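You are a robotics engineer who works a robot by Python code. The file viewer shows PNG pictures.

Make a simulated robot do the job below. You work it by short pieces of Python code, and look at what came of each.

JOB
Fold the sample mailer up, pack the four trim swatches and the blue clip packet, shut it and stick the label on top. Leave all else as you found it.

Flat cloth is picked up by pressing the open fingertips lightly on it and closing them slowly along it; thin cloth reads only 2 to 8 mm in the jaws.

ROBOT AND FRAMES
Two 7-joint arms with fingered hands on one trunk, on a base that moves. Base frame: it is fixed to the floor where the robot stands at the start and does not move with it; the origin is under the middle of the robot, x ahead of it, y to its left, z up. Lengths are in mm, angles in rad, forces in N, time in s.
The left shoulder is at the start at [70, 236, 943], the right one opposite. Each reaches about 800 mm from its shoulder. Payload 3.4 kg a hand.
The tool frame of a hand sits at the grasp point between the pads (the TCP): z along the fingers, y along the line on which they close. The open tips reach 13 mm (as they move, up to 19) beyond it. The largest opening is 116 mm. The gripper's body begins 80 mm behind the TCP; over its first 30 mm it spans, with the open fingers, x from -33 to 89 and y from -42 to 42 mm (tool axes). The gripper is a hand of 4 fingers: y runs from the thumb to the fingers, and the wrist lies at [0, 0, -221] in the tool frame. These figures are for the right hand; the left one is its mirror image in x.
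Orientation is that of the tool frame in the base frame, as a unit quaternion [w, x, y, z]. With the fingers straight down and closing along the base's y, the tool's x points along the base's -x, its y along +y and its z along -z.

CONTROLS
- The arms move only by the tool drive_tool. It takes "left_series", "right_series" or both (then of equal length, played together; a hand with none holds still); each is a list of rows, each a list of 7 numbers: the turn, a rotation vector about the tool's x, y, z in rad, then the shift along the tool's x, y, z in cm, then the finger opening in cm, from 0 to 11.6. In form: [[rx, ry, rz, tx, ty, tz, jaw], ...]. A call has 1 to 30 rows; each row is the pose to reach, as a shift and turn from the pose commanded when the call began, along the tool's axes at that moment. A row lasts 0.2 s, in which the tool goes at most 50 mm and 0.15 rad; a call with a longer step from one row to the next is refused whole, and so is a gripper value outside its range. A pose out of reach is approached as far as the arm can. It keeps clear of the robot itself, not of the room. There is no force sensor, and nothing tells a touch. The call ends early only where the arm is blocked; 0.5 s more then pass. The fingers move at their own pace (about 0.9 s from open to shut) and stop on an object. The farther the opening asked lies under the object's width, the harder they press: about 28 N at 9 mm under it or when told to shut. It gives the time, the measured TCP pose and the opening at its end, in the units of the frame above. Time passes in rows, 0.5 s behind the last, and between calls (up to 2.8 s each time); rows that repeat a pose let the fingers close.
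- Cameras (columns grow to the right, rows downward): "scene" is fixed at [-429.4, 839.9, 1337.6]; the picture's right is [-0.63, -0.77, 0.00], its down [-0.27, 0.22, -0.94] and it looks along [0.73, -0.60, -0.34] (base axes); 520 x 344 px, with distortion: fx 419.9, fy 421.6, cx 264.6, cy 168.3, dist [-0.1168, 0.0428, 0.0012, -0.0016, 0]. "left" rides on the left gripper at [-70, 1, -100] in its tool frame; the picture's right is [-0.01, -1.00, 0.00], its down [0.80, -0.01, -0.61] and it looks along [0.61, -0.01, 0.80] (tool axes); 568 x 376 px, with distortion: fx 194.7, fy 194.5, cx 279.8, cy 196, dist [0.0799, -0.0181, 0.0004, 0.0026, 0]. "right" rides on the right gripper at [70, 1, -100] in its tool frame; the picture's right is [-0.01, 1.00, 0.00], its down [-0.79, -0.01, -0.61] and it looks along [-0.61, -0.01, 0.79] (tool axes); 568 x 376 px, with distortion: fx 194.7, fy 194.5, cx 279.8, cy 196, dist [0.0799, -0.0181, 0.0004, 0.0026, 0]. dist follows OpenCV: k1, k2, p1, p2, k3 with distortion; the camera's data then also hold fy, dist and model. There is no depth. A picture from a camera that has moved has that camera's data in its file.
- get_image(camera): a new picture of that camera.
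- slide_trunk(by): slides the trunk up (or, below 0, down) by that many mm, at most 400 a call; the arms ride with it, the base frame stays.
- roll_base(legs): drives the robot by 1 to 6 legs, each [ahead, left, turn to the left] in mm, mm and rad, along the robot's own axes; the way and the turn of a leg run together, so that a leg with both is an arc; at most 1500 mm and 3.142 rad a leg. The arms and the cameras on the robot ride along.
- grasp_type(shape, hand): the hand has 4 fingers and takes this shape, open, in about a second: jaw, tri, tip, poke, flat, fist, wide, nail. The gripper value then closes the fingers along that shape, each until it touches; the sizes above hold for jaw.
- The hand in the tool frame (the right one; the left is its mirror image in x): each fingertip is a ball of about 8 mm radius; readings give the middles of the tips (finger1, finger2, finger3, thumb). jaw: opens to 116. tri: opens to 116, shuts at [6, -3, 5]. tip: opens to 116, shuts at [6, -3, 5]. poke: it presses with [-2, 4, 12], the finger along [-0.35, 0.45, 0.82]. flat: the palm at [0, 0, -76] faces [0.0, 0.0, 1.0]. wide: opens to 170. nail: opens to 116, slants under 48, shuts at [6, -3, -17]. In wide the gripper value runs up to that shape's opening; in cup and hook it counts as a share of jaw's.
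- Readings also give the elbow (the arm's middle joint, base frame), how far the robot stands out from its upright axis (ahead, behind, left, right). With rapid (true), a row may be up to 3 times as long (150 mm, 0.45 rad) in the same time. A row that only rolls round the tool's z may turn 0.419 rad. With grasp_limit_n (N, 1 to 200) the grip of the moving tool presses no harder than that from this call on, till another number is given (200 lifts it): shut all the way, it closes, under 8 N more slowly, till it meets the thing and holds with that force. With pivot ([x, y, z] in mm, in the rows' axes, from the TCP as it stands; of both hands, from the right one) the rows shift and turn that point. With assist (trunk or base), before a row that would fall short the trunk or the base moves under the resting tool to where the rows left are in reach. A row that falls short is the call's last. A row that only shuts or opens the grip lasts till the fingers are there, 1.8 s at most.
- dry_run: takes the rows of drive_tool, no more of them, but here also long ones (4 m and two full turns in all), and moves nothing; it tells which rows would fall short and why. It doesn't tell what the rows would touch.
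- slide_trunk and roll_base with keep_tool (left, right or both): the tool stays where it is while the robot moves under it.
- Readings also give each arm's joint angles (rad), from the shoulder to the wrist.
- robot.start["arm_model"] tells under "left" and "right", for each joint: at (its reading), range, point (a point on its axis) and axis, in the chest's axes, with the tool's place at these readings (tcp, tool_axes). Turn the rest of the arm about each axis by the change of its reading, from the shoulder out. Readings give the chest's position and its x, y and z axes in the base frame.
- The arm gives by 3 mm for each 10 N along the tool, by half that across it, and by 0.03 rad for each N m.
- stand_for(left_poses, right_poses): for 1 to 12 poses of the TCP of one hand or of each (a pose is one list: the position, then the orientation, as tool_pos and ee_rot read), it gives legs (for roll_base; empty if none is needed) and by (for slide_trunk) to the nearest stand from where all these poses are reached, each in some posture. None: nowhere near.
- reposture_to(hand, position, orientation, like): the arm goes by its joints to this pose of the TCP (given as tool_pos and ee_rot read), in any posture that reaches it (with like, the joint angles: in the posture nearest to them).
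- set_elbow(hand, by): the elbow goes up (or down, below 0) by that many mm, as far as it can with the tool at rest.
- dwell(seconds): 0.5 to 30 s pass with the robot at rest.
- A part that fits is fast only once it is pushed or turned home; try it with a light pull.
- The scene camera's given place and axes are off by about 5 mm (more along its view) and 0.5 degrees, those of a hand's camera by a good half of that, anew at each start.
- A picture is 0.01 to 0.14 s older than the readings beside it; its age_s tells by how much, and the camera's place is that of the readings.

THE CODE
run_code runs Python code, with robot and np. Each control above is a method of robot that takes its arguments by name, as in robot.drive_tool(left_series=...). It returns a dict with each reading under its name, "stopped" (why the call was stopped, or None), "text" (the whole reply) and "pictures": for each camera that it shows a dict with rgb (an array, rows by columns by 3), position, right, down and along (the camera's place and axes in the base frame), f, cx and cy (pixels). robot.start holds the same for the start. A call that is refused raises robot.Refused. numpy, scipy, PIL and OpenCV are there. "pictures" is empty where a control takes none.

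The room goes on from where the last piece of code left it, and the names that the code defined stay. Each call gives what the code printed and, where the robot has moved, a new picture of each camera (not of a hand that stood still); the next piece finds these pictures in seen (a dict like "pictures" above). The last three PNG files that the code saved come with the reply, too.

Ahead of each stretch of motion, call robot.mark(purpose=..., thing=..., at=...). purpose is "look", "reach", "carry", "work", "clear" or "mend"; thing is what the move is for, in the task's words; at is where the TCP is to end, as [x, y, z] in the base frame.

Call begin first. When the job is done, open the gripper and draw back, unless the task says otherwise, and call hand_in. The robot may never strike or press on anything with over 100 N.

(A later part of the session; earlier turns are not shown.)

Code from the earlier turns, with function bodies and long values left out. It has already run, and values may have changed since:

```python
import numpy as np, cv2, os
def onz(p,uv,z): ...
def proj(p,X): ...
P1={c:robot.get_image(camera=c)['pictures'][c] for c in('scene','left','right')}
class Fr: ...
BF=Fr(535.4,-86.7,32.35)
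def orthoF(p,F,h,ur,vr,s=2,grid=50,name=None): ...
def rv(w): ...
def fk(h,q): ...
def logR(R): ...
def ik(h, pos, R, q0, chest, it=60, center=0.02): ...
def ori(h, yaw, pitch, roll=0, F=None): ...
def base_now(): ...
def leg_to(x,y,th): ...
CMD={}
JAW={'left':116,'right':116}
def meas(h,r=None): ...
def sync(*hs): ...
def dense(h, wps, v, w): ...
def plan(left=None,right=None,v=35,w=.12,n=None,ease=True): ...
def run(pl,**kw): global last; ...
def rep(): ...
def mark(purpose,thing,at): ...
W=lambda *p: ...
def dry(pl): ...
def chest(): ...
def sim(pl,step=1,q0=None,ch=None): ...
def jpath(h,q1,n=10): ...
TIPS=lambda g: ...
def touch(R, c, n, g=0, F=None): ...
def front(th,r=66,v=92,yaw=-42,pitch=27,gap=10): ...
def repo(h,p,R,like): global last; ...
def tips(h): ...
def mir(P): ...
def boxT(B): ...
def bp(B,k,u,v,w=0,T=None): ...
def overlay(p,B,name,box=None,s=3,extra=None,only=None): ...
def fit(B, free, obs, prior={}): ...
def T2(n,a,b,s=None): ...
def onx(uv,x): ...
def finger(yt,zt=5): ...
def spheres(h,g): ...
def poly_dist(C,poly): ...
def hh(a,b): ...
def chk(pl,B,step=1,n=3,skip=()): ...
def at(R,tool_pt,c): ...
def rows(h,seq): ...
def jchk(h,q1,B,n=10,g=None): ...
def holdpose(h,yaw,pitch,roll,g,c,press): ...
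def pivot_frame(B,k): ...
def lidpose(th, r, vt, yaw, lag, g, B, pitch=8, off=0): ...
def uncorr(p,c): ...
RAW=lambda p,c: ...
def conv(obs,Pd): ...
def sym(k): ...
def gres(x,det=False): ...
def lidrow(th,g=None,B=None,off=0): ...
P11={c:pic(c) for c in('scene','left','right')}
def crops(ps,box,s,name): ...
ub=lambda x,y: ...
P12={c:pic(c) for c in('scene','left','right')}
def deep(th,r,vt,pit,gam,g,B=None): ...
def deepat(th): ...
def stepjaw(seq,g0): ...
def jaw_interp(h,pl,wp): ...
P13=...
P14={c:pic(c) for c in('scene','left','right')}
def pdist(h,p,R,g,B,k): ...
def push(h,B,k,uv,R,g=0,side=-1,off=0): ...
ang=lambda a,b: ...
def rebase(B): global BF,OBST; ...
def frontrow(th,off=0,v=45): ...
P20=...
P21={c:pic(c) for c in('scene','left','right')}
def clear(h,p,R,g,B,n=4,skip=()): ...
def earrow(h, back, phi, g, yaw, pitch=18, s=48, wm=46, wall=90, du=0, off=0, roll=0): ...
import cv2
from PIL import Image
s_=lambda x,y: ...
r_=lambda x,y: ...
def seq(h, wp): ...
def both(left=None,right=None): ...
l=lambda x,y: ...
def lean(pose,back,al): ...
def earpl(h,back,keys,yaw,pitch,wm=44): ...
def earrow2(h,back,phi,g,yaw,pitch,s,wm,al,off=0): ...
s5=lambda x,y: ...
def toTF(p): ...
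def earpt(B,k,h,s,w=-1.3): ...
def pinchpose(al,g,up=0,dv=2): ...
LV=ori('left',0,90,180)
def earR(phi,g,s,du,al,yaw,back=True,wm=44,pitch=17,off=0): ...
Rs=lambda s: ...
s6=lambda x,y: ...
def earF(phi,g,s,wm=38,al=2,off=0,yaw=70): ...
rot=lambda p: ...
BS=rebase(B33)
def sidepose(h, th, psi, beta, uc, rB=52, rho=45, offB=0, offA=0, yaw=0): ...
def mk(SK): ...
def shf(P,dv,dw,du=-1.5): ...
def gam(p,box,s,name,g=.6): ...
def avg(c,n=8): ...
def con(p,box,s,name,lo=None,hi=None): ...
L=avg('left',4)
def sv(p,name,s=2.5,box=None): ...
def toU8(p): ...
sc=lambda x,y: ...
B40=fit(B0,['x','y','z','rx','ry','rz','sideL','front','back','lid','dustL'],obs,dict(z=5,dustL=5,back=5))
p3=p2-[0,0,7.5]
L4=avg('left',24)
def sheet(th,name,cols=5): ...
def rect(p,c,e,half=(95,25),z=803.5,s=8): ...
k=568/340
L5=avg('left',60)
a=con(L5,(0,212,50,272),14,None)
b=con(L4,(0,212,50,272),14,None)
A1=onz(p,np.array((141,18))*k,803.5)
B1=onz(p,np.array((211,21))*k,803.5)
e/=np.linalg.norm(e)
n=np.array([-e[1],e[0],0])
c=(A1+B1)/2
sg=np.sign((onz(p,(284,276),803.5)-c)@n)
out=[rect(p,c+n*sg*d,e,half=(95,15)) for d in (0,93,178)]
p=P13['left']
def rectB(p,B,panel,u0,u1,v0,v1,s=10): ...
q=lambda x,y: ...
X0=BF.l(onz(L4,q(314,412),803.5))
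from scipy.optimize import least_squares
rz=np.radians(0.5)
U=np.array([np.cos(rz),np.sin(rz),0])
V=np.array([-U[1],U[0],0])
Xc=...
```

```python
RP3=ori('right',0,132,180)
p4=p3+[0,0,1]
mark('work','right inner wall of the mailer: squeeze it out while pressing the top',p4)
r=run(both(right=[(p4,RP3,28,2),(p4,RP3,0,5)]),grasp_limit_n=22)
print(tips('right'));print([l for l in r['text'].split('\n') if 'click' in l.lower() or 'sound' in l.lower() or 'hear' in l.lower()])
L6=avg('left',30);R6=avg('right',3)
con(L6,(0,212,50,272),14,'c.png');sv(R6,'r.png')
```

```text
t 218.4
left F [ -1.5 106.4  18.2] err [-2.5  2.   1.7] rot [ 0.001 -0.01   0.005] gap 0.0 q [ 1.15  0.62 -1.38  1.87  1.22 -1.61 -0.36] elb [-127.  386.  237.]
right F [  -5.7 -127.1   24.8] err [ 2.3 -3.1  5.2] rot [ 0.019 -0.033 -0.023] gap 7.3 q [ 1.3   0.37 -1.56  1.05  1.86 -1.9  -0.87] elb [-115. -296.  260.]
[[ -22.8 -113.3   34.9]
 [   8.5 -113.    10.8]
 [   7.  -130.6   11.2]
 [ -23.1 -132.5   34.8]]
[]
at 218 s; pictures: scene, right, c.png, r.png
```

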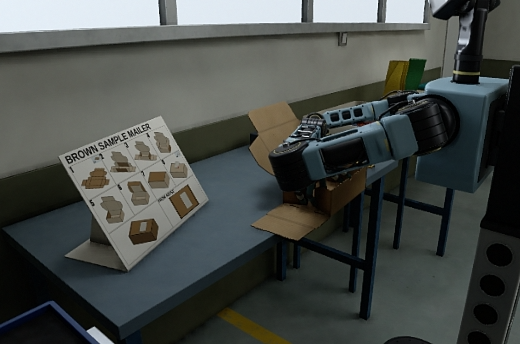

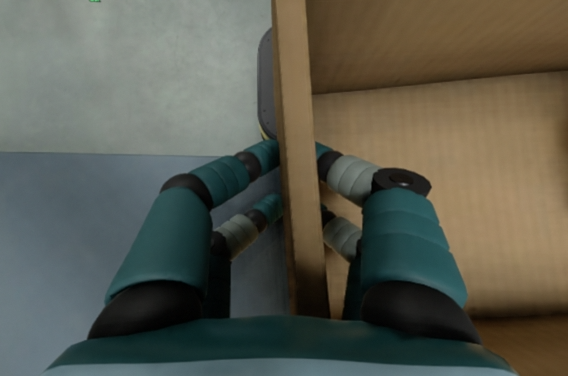

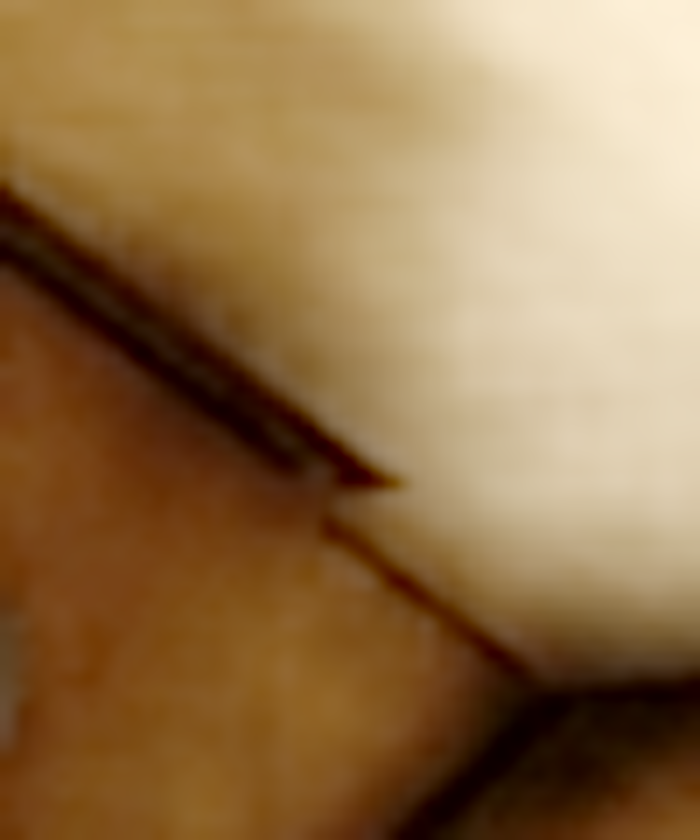

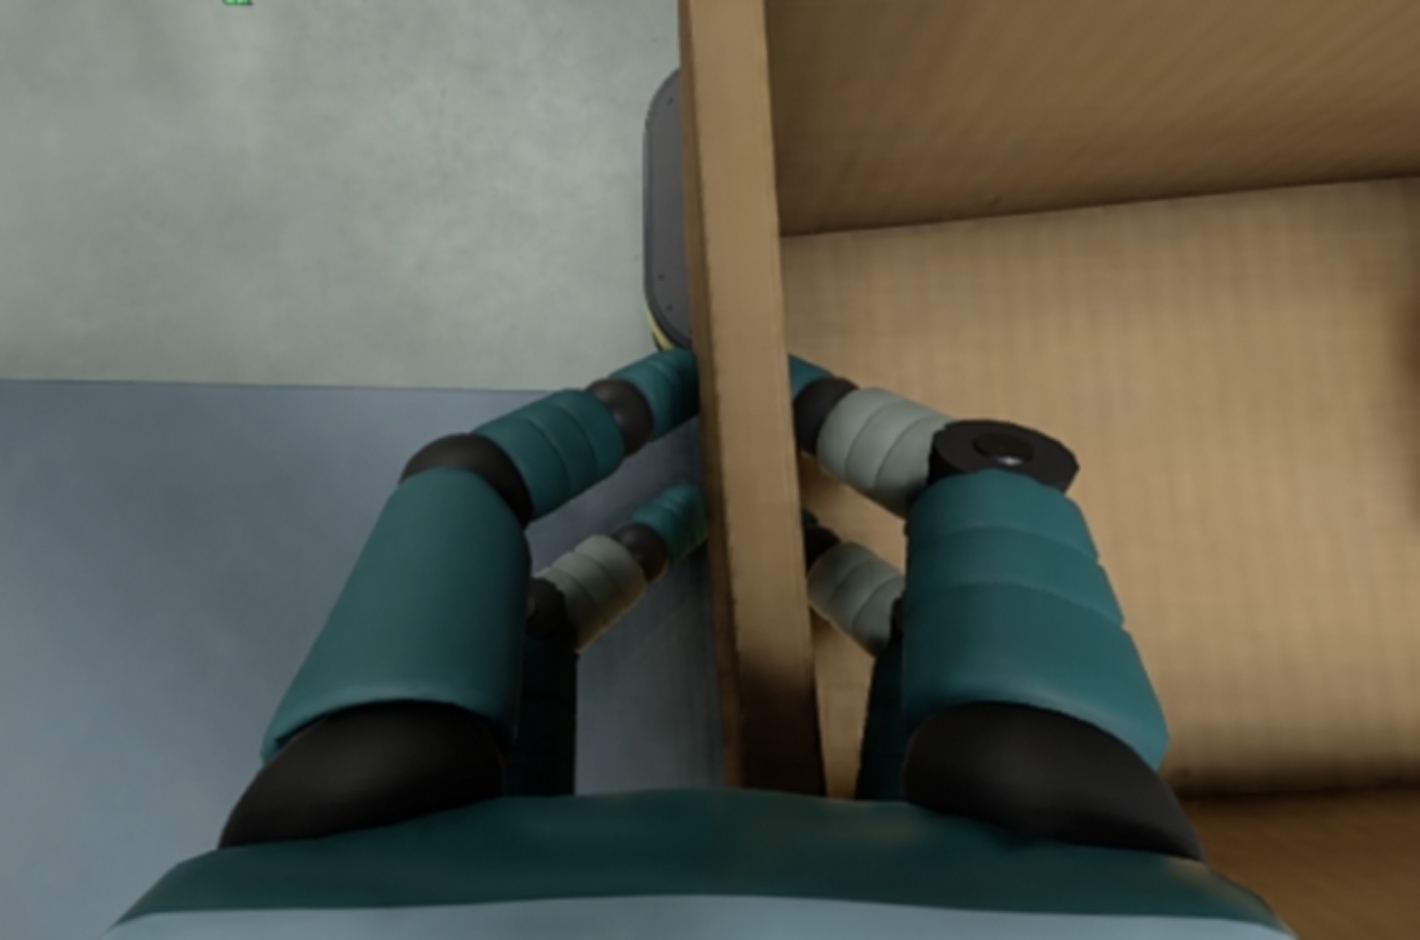

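```python
def g8(p,box,s): 
    a=cv2.resize(np.ascontiguousarray(p['rgb'][box[1]:box[3],box[0]:box[2]]).astype(np.float32),None,fx=s,fy=s,interpolation=cv2.INTER_CUBIC);return (255*np.clip(a/255,0,1)**.6).astype(np.uint8)
a=g8(P20['left'],(310,0,430,100),6);b=g8(P21['left'],(320,0,440,100),6);c=g8(P11['right'],(90,100,290,280),4)[:600,:720];d=g8(P12['right'],(0,130,260,290),4)[:600,:720]
Image.fromarray(np.concatenate([np.concatenate([a,b],1),np.concatenate([c,d],1)],0)).save('a.png')
q6=lambda x,y:np.array([(x+.5)/14-.5,(y+.5)/14-.5+212])
X0=BF.l(onz(L6,q6(402,486),803.5))
for nm,du,px in [('line end',56.4-60.6,q6(303,470)),('corner',77.1-60.6,q6(540,690)),('tab root',59.5-60.6,q6(322,520))]:
    s=least_squares(lambda x:proj(L6,BF.w(X0+du*U-x[0]*V+[0,0,x[1]]))[0]-px,[0,0]);print(nm,'d,h',s.x.round(2))
Image.fromarray(g8(P1['scene'] if 'scene' in P1 else robot.start['pictures']['scene'],(200,60,520,344),4)).save('b.png')
```

```text
line end d,h [0.74 2.01]
corner d,h [0.3  3.85]
tab root d,h [0.62 3.45]
at 218 s; pictures: a.png, b.png
```

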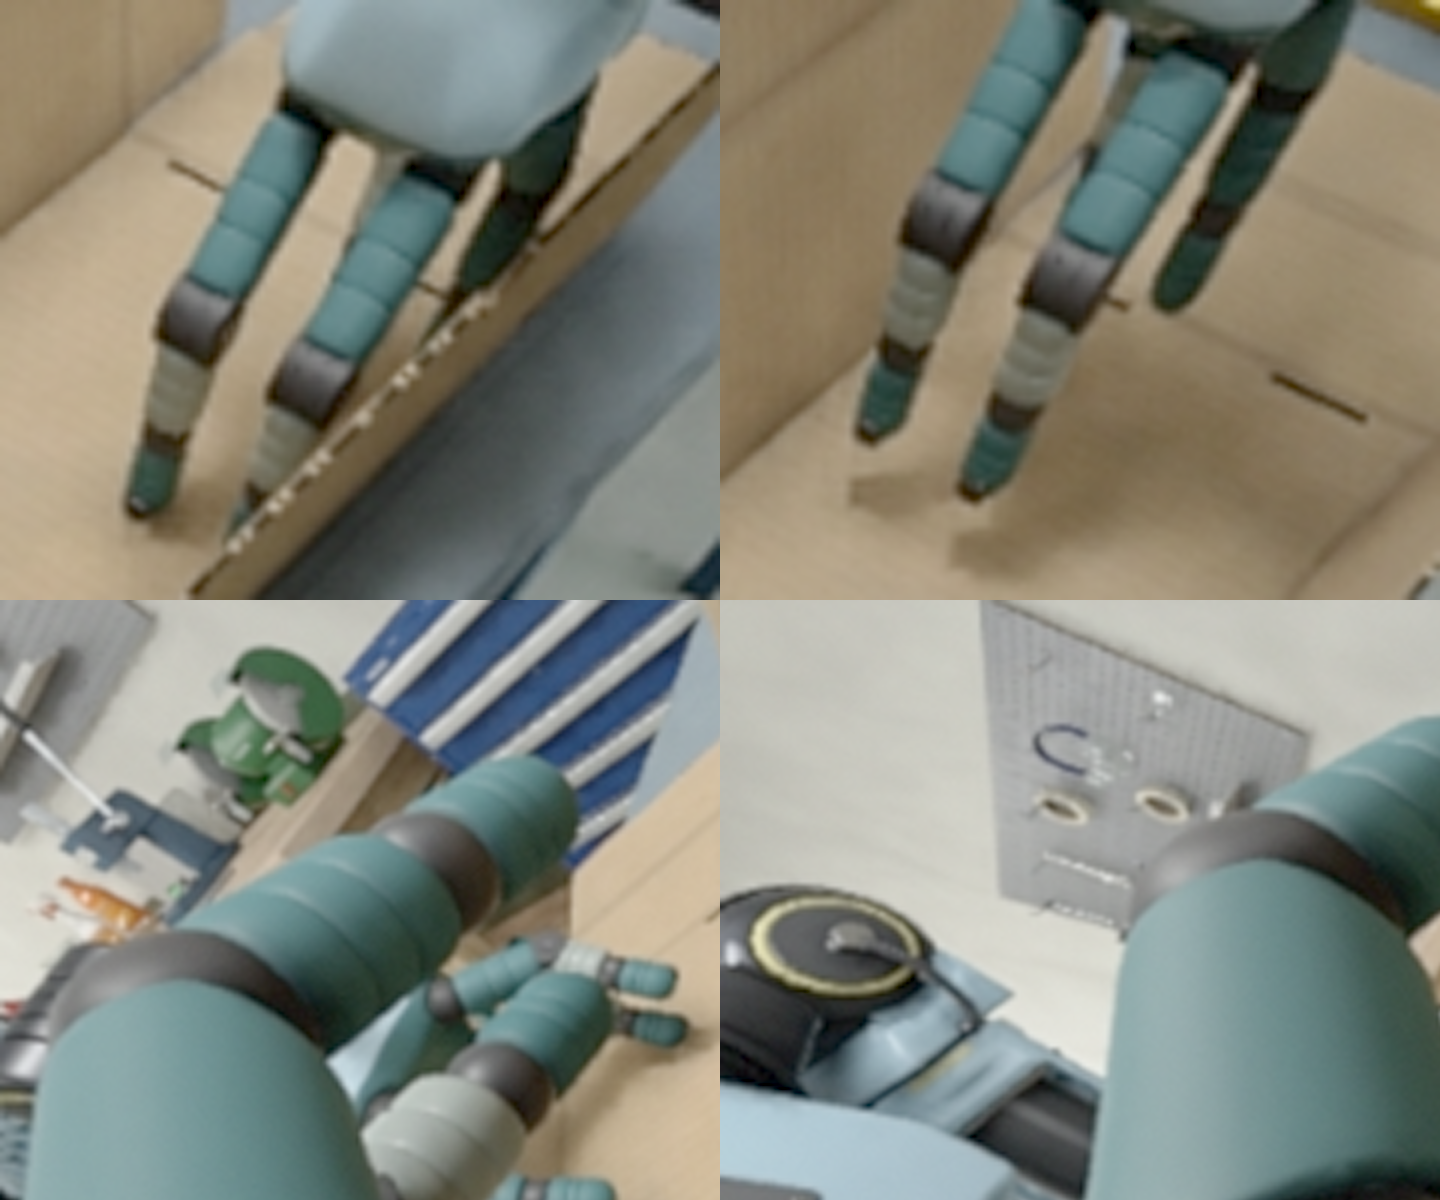

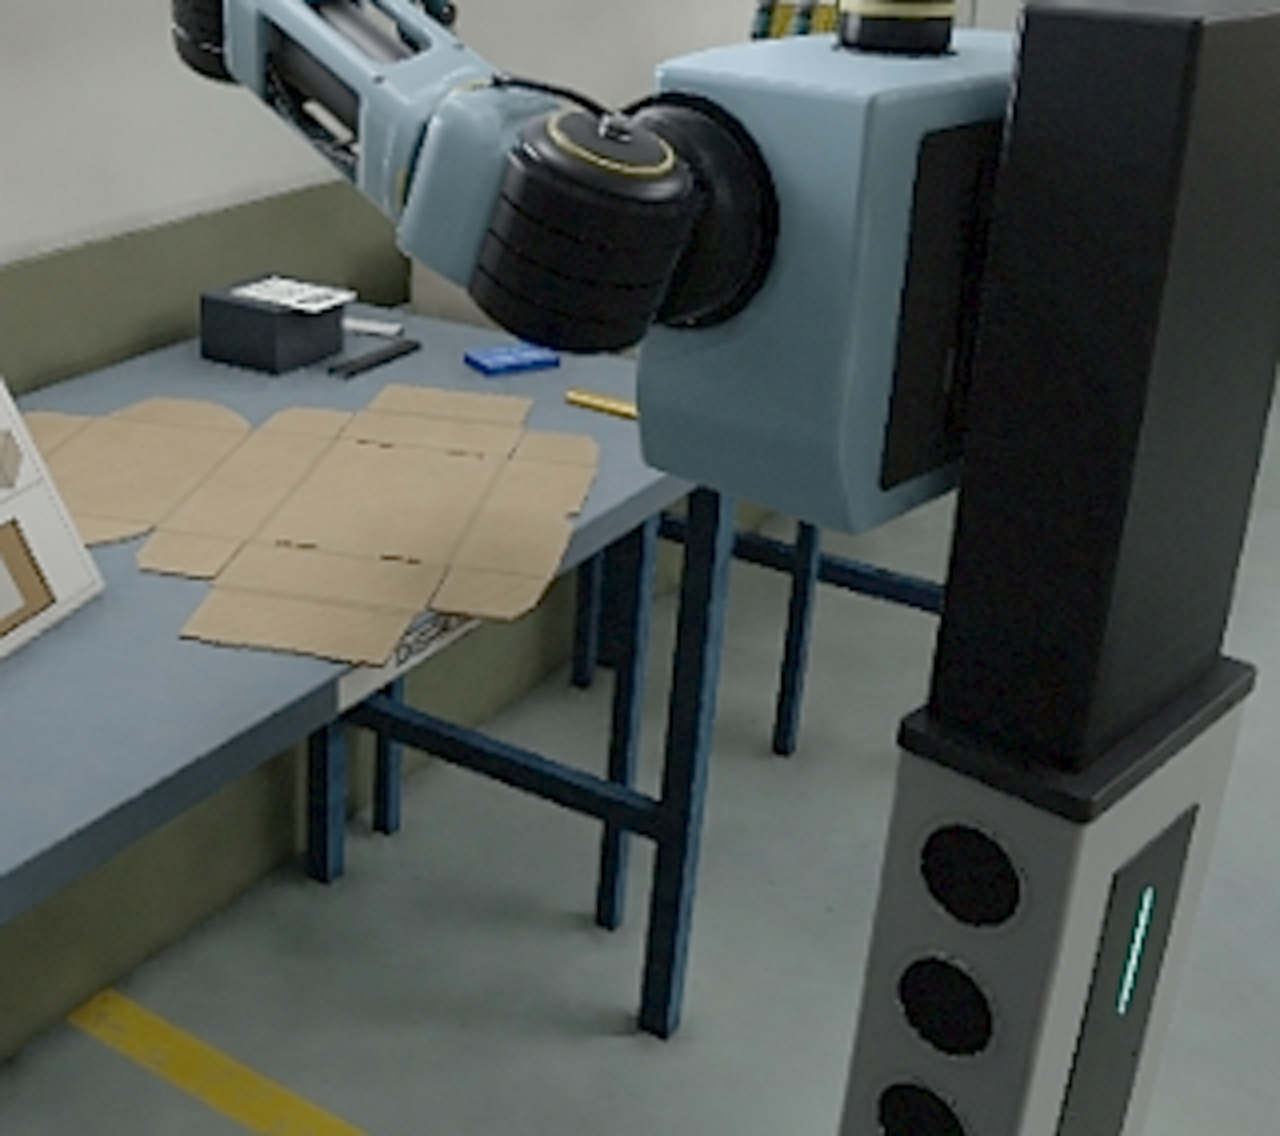

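```python
for nm,pts,w in [('outer',[(680,0),(701,400),(727,780)],84),('mid',[(691,0),(716,400),(742,780)],85),('inner',[(763,0),(792,400),(824,780)],88.5)]:
    print(nm,[BF.l(onz(R6,r_(*q_),802+w)).round(1) for q_ in pts])
S6=avg('scene',6)
B41=dict(B40,x=-2,y=5,z=2.3,rx=0,ry=0,rz=-1.5,lid=-38,sideL=0,front=90,back=90,topR=55,inR=125)
overlay(toU8(L6),B41,'l.png',s=2.5);overlay(toU8(R6),B41,'r.png',s=2.5);sv(S6,'s.png',6,(230,80,400,250))
for u0 in(-40,-45,-50,-55):
    print(u0,[hh((W(u0,-126,w),LV,0),(*meas('right'),8)) for w in (105,92)])
```

```text
outer [array([ -57.1, -130.3,   84. ]), array([  -9.8, -129.2,   84. ]), array([  34.6, -127.6,   84. ])]
mid [array([ -56.1, -129.1,   85. ]), array([  -9.5, -127.4,   85. ]), array([  34.1, -126. ,   85. ])]
inner [array([ -52.2, -121.3,   88.5]), array([  -8.5, -119.1,   88.5]), array([  32.5, -117.6,   88.5])]
-40 [(9, 'prob+', 'cam'), (7, 'prob+', 'cam')]
-45 [(12, 'prob+', 'cam'), (10, 'prob+', 'cam')]
-50 [(16, 'prob+', 'cam'), (14, 'prob+', 'cam')]
-55 [(19, 'prob+', 'cam'), (18, 'prob+', 'cam')]
at 218 s; pictures: l.png, r.png, s.png
```

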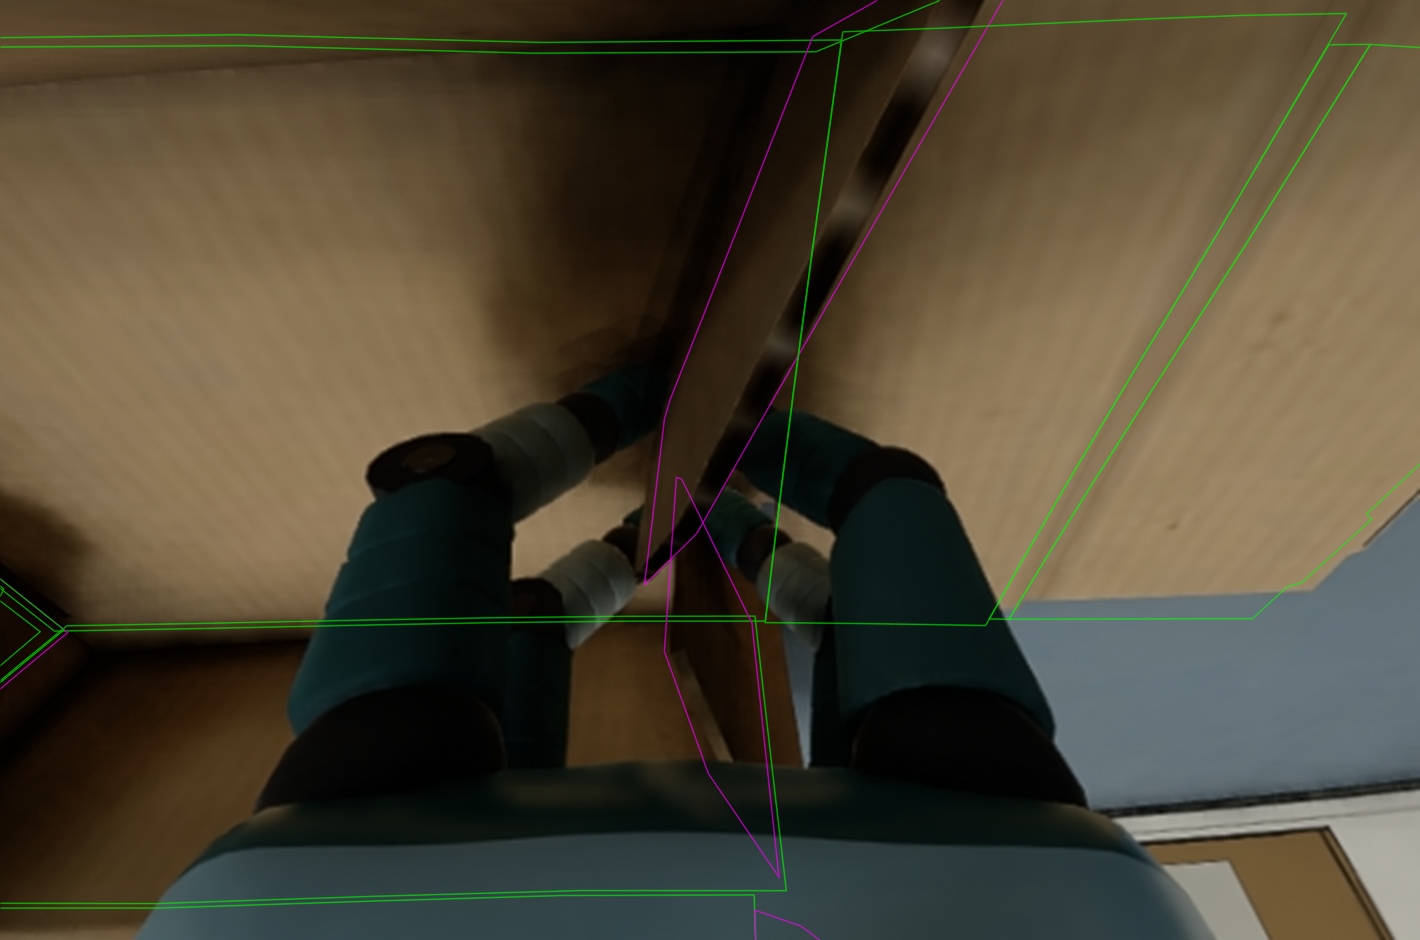

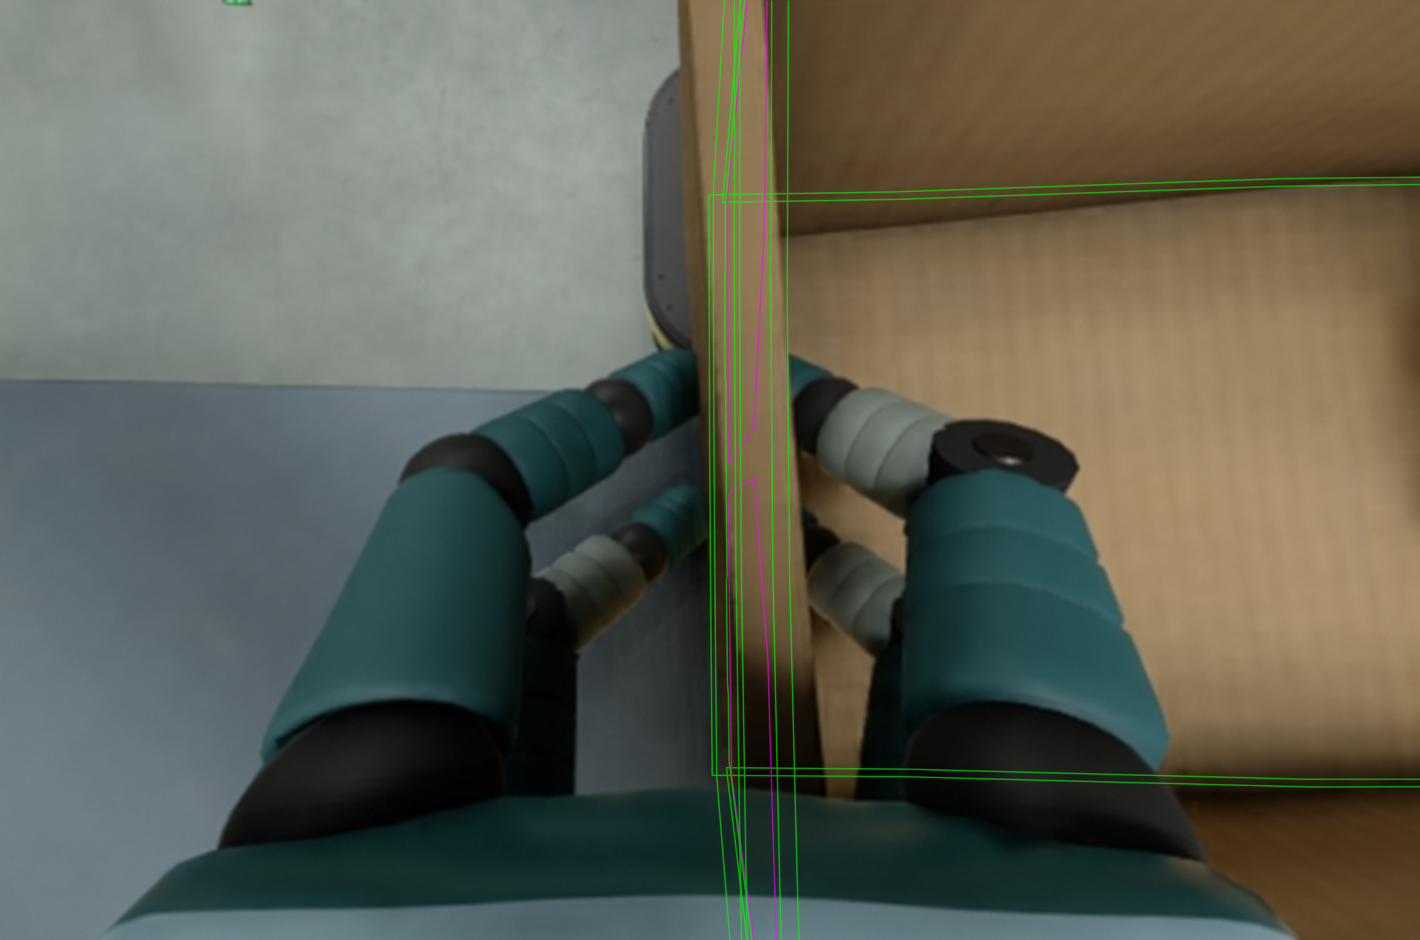

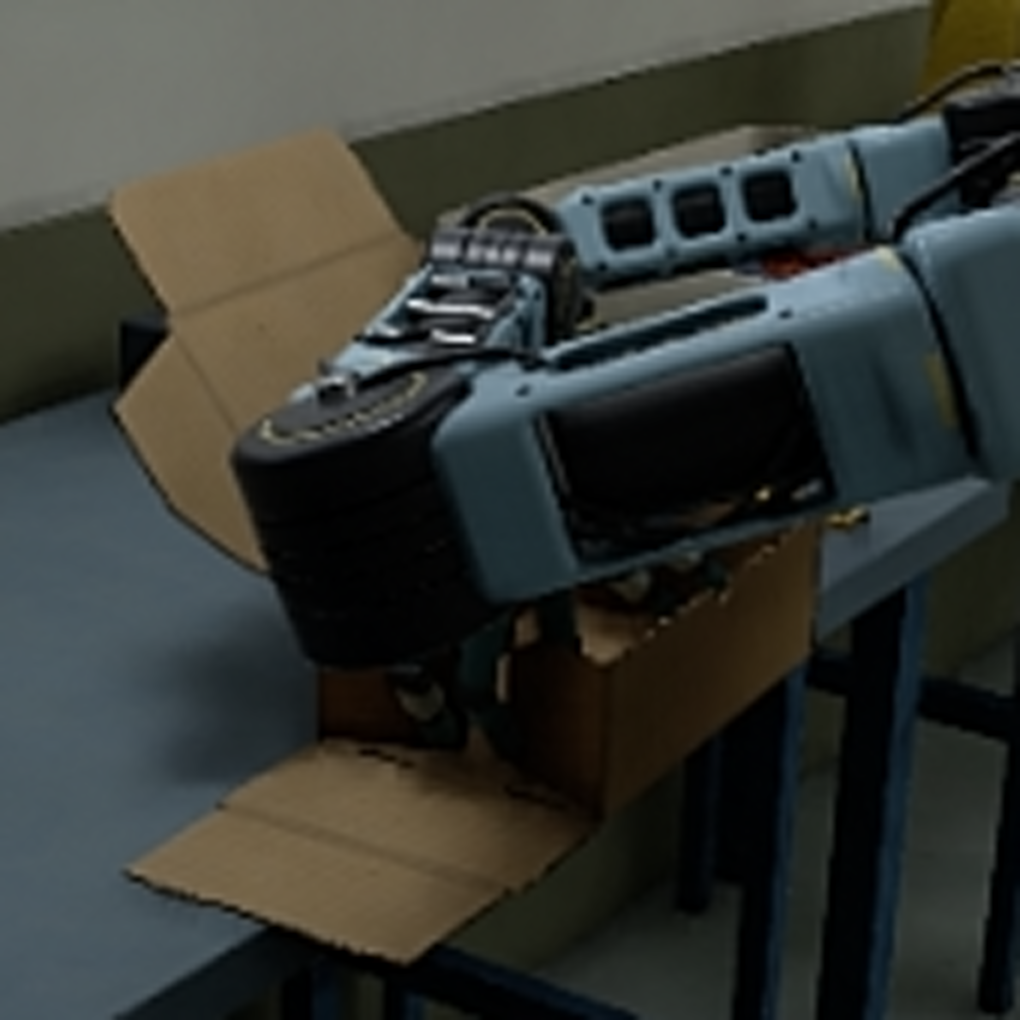

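```python
LV2=ori('left',2.5,92,180)
pA=W(-2,135,21);pB=W(-6,133,100);pC=W(-48,-126,108)
pl1=both(left=[(W(-1.5,110,19),LV,14,1),(W(-1.5,113,19),LV,14,1),(pA,LV,14,2)])
save=dict(CMD);CMD['left']=(pA,LV);jw=dict(JAW);JAW['left']=14
pl2=plan(left=[(W(-3,135,70),LV,14,30),(pB,LV,14,35),(W(-14,100,122),LV,0,40),(W(-44,-90,122),LV2,0,45),(pC,LV2,0,25)])
CMD.update(save);JAW.update(jw)
pl={'left':pl1['left']+pl2['left']}
B41.update(rz=2.5,x=-1,y=6)
chk(pl,dict(B41,eFL=95,eBL=95),2);dry(pl)
```

```text
l 0 [ -2. 110.  19.] [(-8, 'eBL', 'disb-'), (-8, 'eFL', 'tipc-'), (4, 'base', 'tipc+')] hands 129
l 2 [ -2. 124.  20.] [(1, 'eBL', 'tipb-'), (3, 'eFL', 'tipc-'), (5, 'base', 'tipc+')] hands 143
l 4 [ -2. 135.  34.] [(-3, 'eFL', 'tipc+'), (-1, 'eBL', 'tipb+'), (19, 'base', 'tipc+')] hands 154
l 6 [ -6. 134.  95.] [(10, 'eBL', 'tipb+'), (10, 'eFL', 'tipc+'), (54, 'back', 'tipb+')] hands 165
l 8 [-20.  72. 122.] [(49, 'front', 'tipc+'), (53, 'eFL', 'tipc-'), (58, 'eBL', 'tipb-')] hands 122
l 10 [-35. -20. 122.] [(36, 'front', 'tipc+'), (81, 'inR', 'midb+'), (82, 'topR', 'midb+')] hands 40
l 12 [-45. -94. 122.] [(25, 'inR', 'tipb+'), (25, 'topR', 'tipb+'), (30, 'front', 'tipc+')] hands 1
l 14 [ -48. -126.  108.] [(6, 'inR', 'tipb-'), (6, 'topR', 'tipb-'), (11, 'sideR', 'tipb+')] hands 15
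rows 15 every row is in reach
at 218 s; pictures: scene
```

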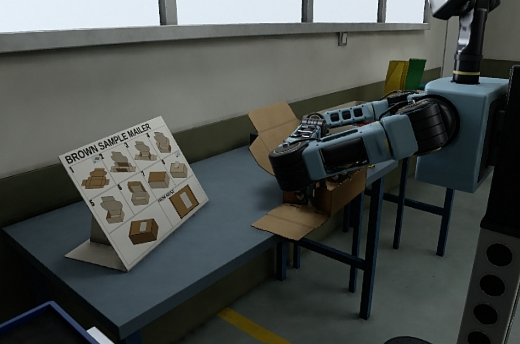

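```python
CMD['left']=(pA,LV);JAW['left']=14
pl2=plan(left=[(W(-3,135,70),LV,14,30),(pB,LV,14,35),(W(-16,100,120),LV,0,40),(W(-62,-80,118),LV2,0,45),(W(-62,-118,112),LV2,0,30),(pC,LV2,0,15)])
CMD.update(save);JAW.update(jw)
chk(pl2,dict(B41,eFL=95,eBL=95),1,2)
mark('clear','left ears of the mailer: set square and let go',pA)
run(pl1)
mark('reach','top of the right wall of the mailer',pC)
r=run(pl2)
print(tips('left'),tips('right'))
L7=avg('left',6);R7=avg('right',6);sv(L7,'l.png');sv(R7,'r.png');sv(avg('scene',4),'s.png',6,(230,80,400,250))
```

```text
l 0 [ -2. 135.  34.] [(-3, 'eFL', 'tipc+'), (-1, 'eBL', 'tipb+')] hands 154
l 1 [ -3. 135.  61.] [(-3, 'eFL', 'tipc+'), (-1, 'eBL', 'tipb+')] hands 158
l 2 [ -5. 134.  93.] [(9, 'eBL', 'tipb+'), (9, 'eFL', 'tipc+')] hands 165
l 3 [-12. 113. 117.] [(28, 'eFL', 'tipc-'), (32, 'eBL', 'tipb-')] hands 156
l 4 [-22.  76. 120.] [(46, 'front', 'tipc+'), (49, 'eFL', 'tipc-')] hands 127
l 5 [-33.  35. 120.] [(37, 'front', 'tipc+'), (81, 'eFL', 'midc-')] hands 91
l 6 [-45.  -9. 119.] [(29, 'front', 'tipc+'), (88, 'inR', 'knub+')] hands 52
l 7 [-55. -50. 119.] [(25, 'front', 'tipc+'), (57, 'inR', 'disb+')] hands 24
l 8 [-63. -84. 118.] [(24, 'front', 'tipc+'), (30, 'inR', 'tipb+')] hands 17
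l 9 [ -64. -114.  113.] [(11, 'topR', 'tipb+'), (12, 'inR', 'tipb+')] hands 22
l 10 [ -55. -123.  110.] [(8, 'topR', 'tipb-'), (9, 'inR', 'tipb-')] hands 19
l 11 [ -48. -126.  108.] [(6, 'inR', 'tipb-'), (6, 'topR', 'tipb-')] hands 15
t 220.6
left F [ -3.  134.3  22. ] err [-1.  -0.7  1. ] rot [-0.004 -0.004  0.   ] gap 14.8 q [ 1.13  0.72 -1.35  1.93  1.24 -1.61 -0.35] elb [-138.  412.  239.]
right F [  -5.1 -125.6   23.4] err [ 2.9 -1.6  3.8] rot [ 0.022 -0.029 -0.017] gap 7.3 q [ 1.3   0.36 -1.57  1.05  1.86 -1.91 -0.87] elb [-112. -291.  258.]
t 223.4
left F [ -48.3 -127.   107.6] err [-0.3 -1.  -0.4] rot [-0.002 -0.002 -0.001] gap 0.0 q [ 1.4  -0.18 -1.4   1.32  1.39 -1.72 -0.02] elb [-92. 175. 291.]
right F [  -5.1 -125.4   23.4] err [ 2.9 -1.4  3.8] rot [ 0.023 -0.027 -0.015] gap 7.3 q [ 1.3   0.36 -1.57  1.04  1.86 -1.91 -0.87] elb [-113. -292.  260.]
[[ -66.9 -132.8  104.1]
 [ -29.4 -130.2  103. ]
 [ -30.3 -120.1  102.7]
 [ -67.6 -123.7  105.7]] [[ -21.5 -111.7   34.2]
 [   8.9 -111.1    9.4]
 [   7.6 -128.7    9.7]
 [ -21.4 -129.8   33.3]]
at 223 s; pictures: scene, left, l.png, r.png, s.png
```

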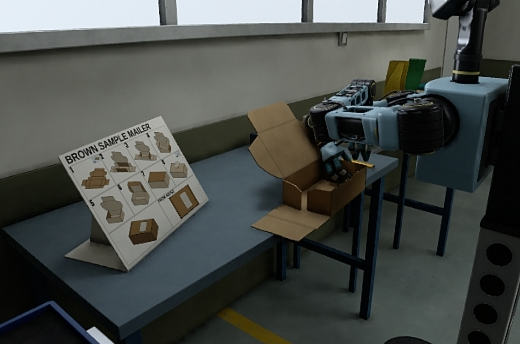

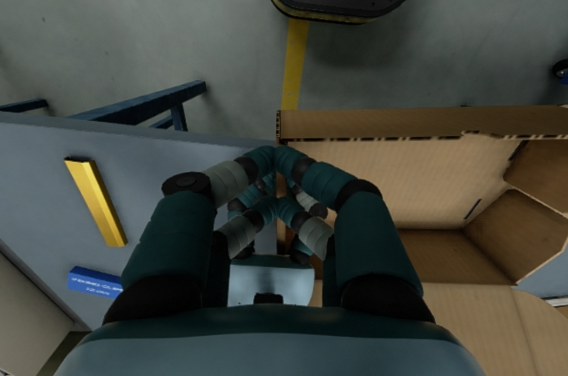

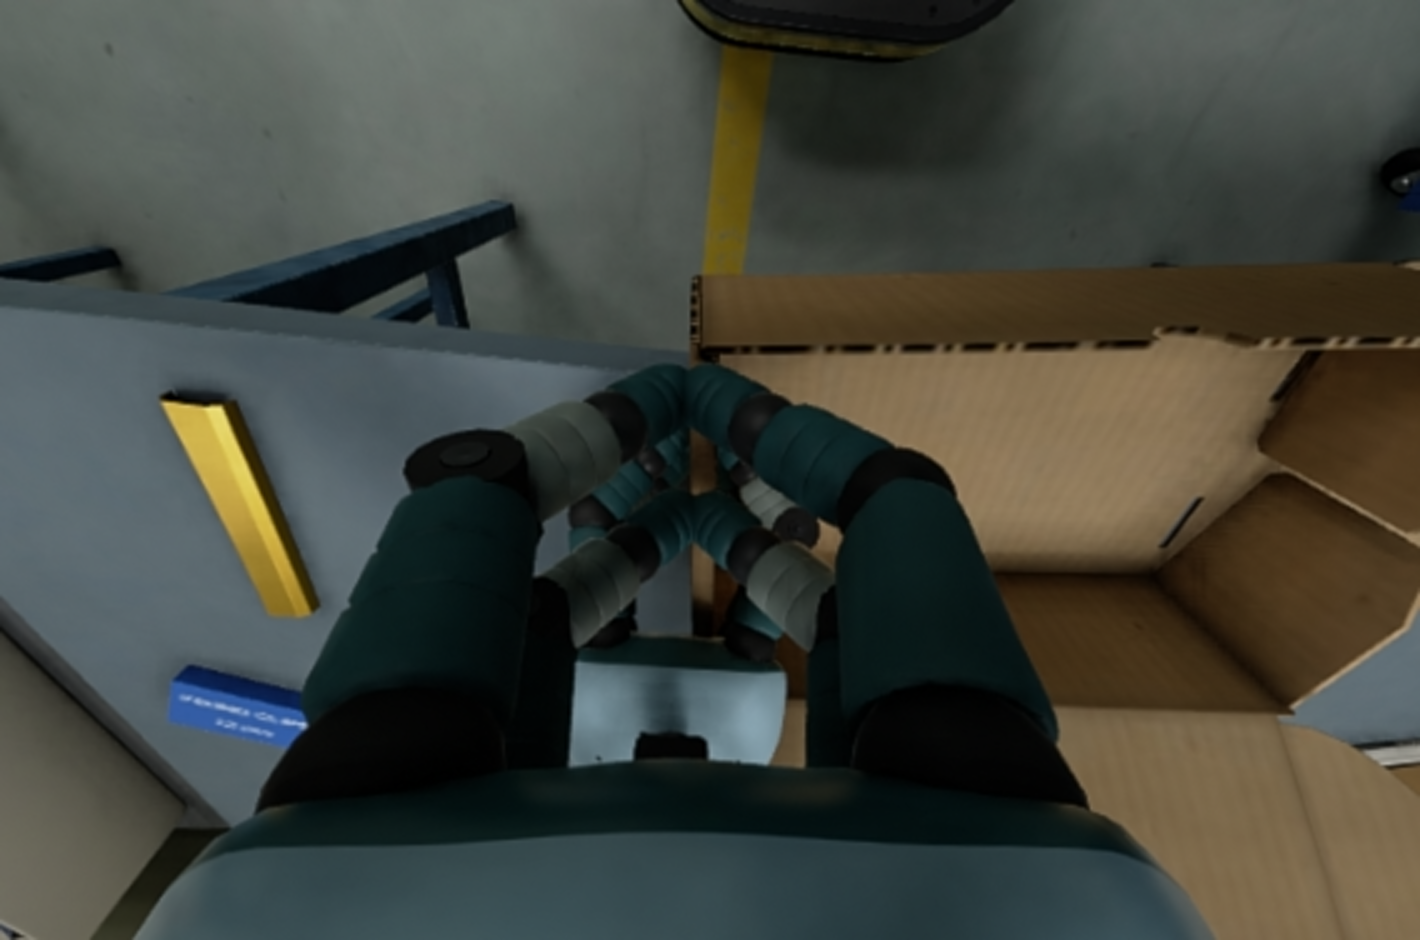

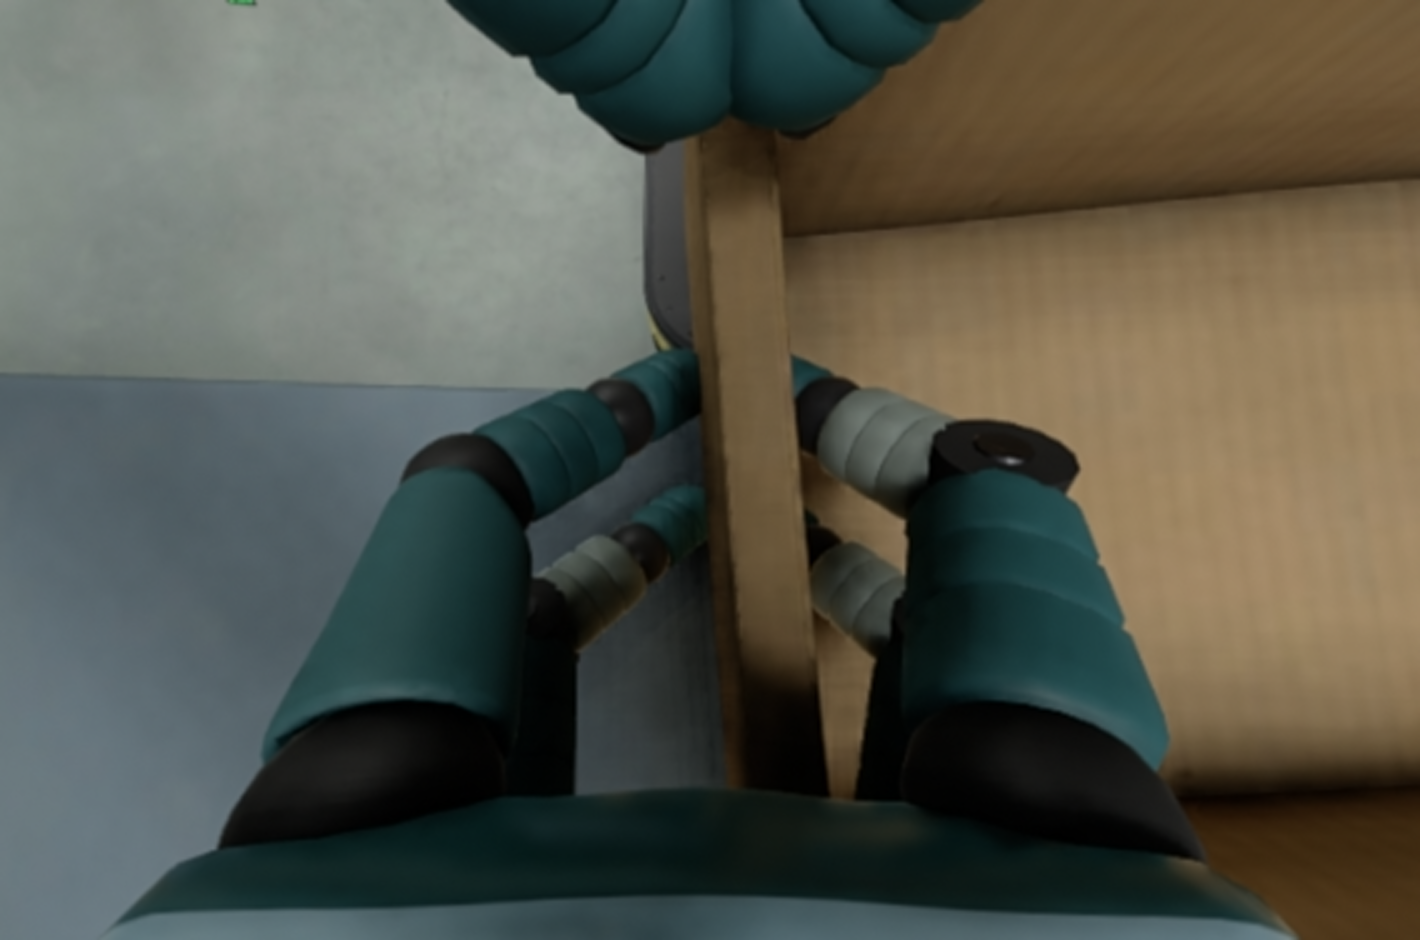

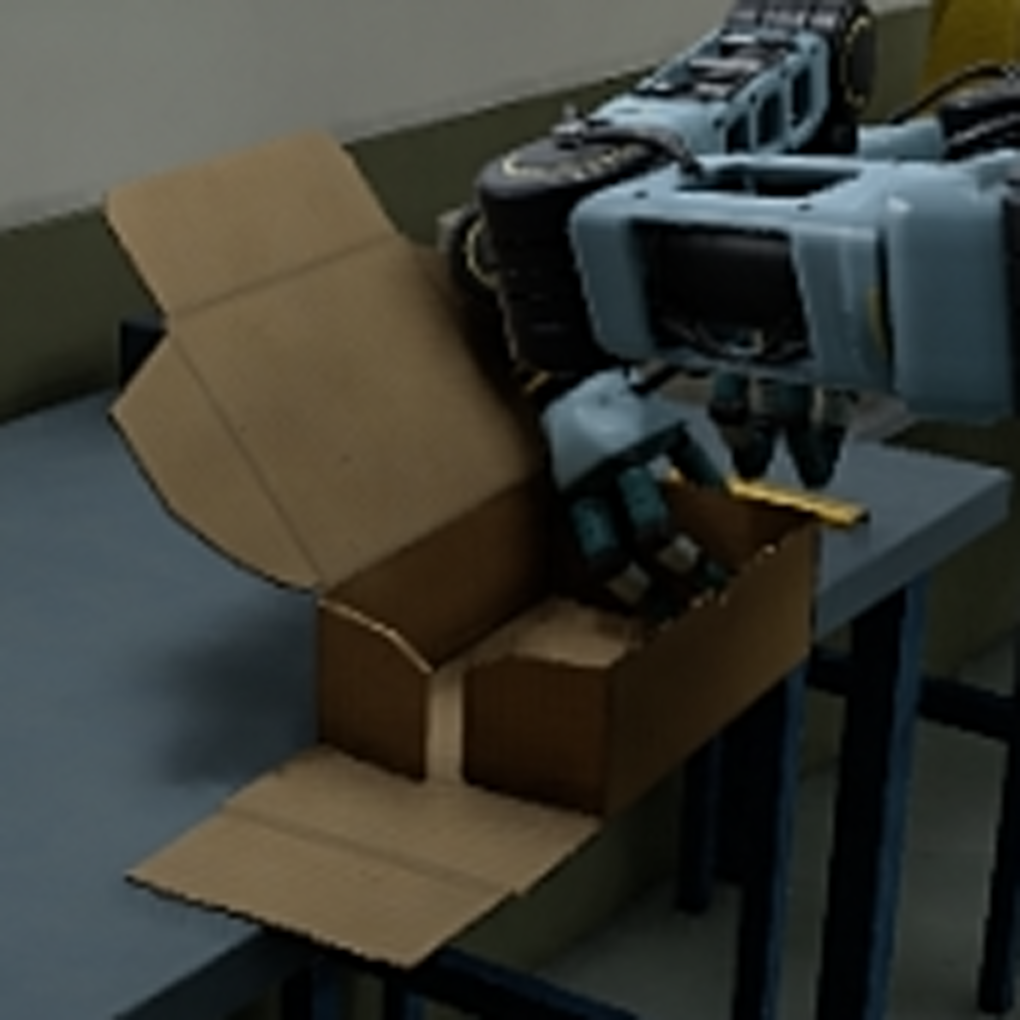

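```python
L7=avg('left',30)
con(L7,(262,100,312,160),16,'a.png');con(L7,(250,190,320,270),12,'b.png')
S7=avg('scene',20);con(S7,(310,130,375,200),14,'c.png')
```

```text
at 223 s; pictures: a.png, b.png, c.png
```

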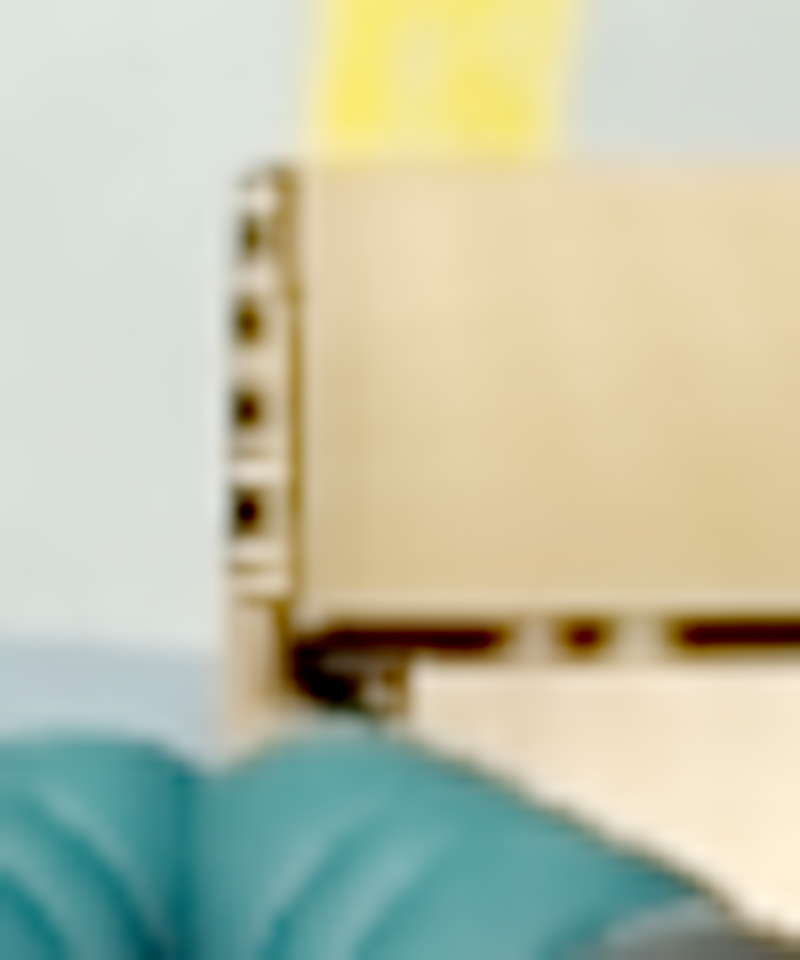

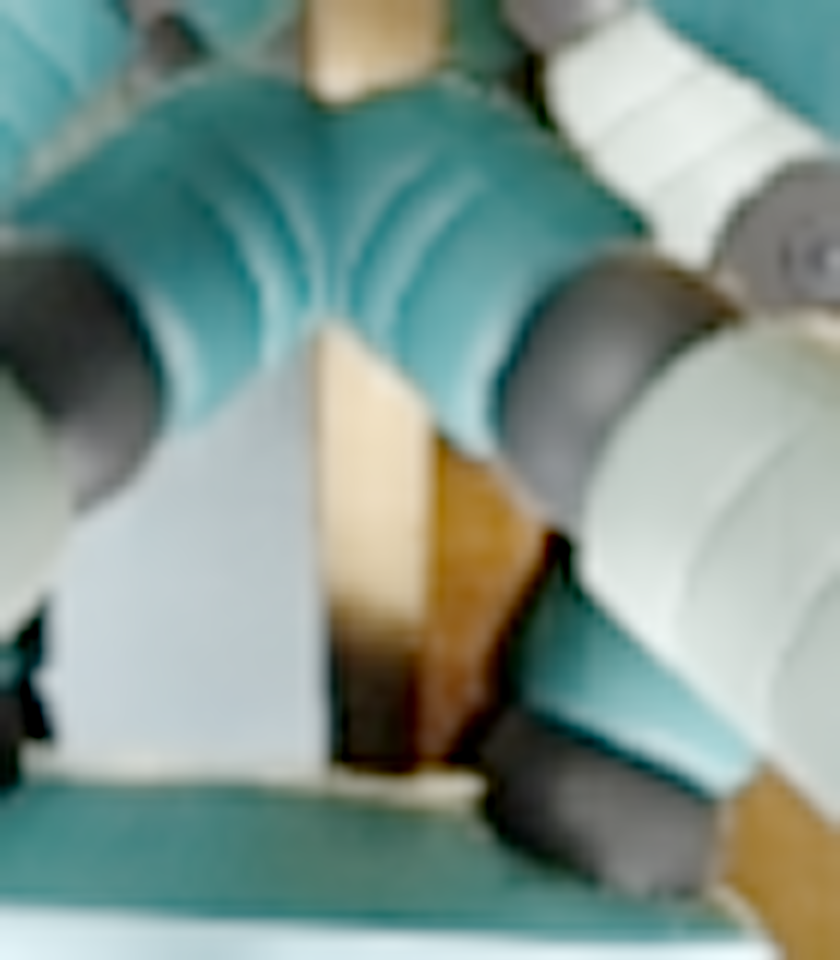

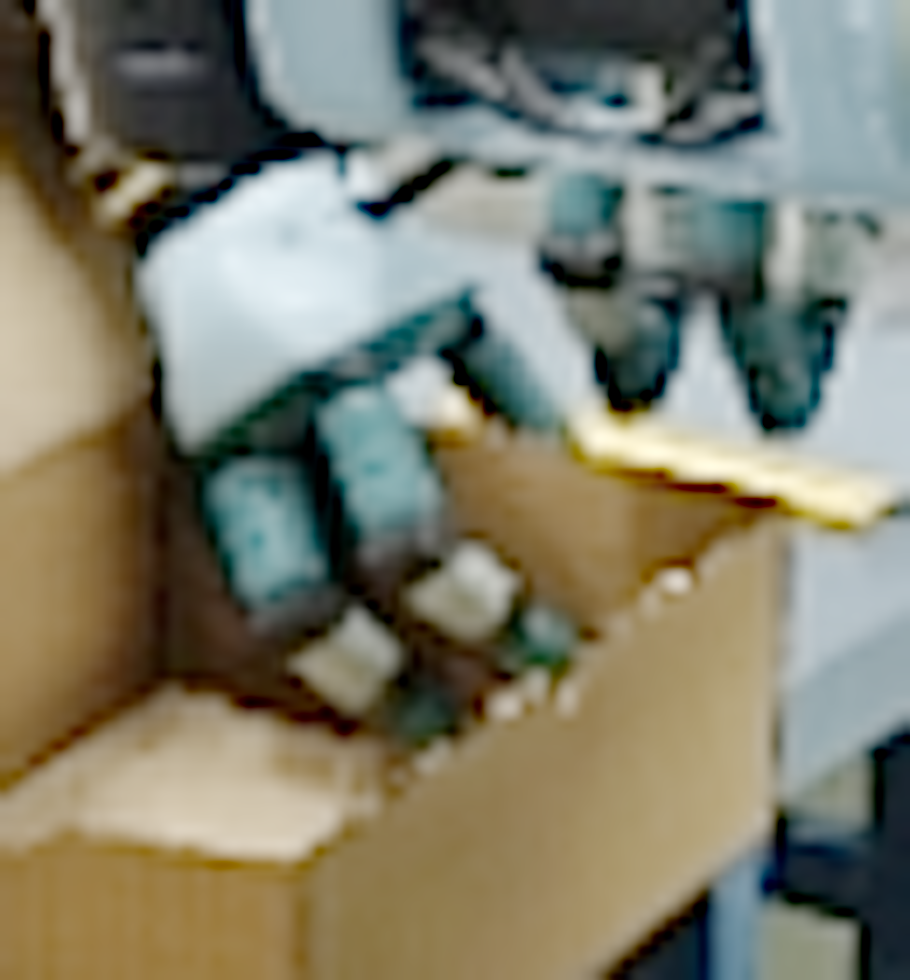

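```python
pD=W(-46,-123.6,102);pE=W(-46,-123.6,85)
mark('work','right inner wall of the mailer: press its top down so the tabs drop in',pE)
r=run(both(left=[(pD,LV2,0,2),(pE,LV2,0,5)]),grasp_limit_n=200)
print(tips('left'),tips('right'));print([l for l in r['text'].split('\n') if 'click' in l.lower() or 'sound' in l.lower() or 'hear' in l.lower()])
L8=avg('left',10);R8=avg('right',4);sv(L8,'l.png');sv(R8,'r.png');con(L8,(262,100,312,160),16,'a.png')
```

```text
t 225.3
left F [ -47.2 -123.    96.2] err [-1.2  0.6 11.2] rot [-0.004 -0.002 -0.005] gap 0.0 q [ 1.39 -0.17 -1.43  1.31  1.38 -1.69 -0.04] elb [-91. 179. 288.]
right F [  -5.3 -125.    23.4] err [ 2.7 -1.   3.8] rot [ 0.019 -0.026 -0.005] gap 7.3 q [ 1.3   0.35 -1.57  1.02  1.85 -1.91 -0.88] elb [-113. -290.  261.]
[[ -66.9 -129.7   91.7]
 [ -28.  -125.8   91. ]
 [ -29.2 -116.1   91.3]
 [ -66.5 -120.9   94.7]] [[ -21.8 -111.4   34.1]
 [   8.5 -110.7    9.3]
 [   7.4 -128.3    9.7]
 [ -21.6 -129.5   33.4]]
[]
at 225 s; pictures: scene, left, l.png, r.png, a.png
```

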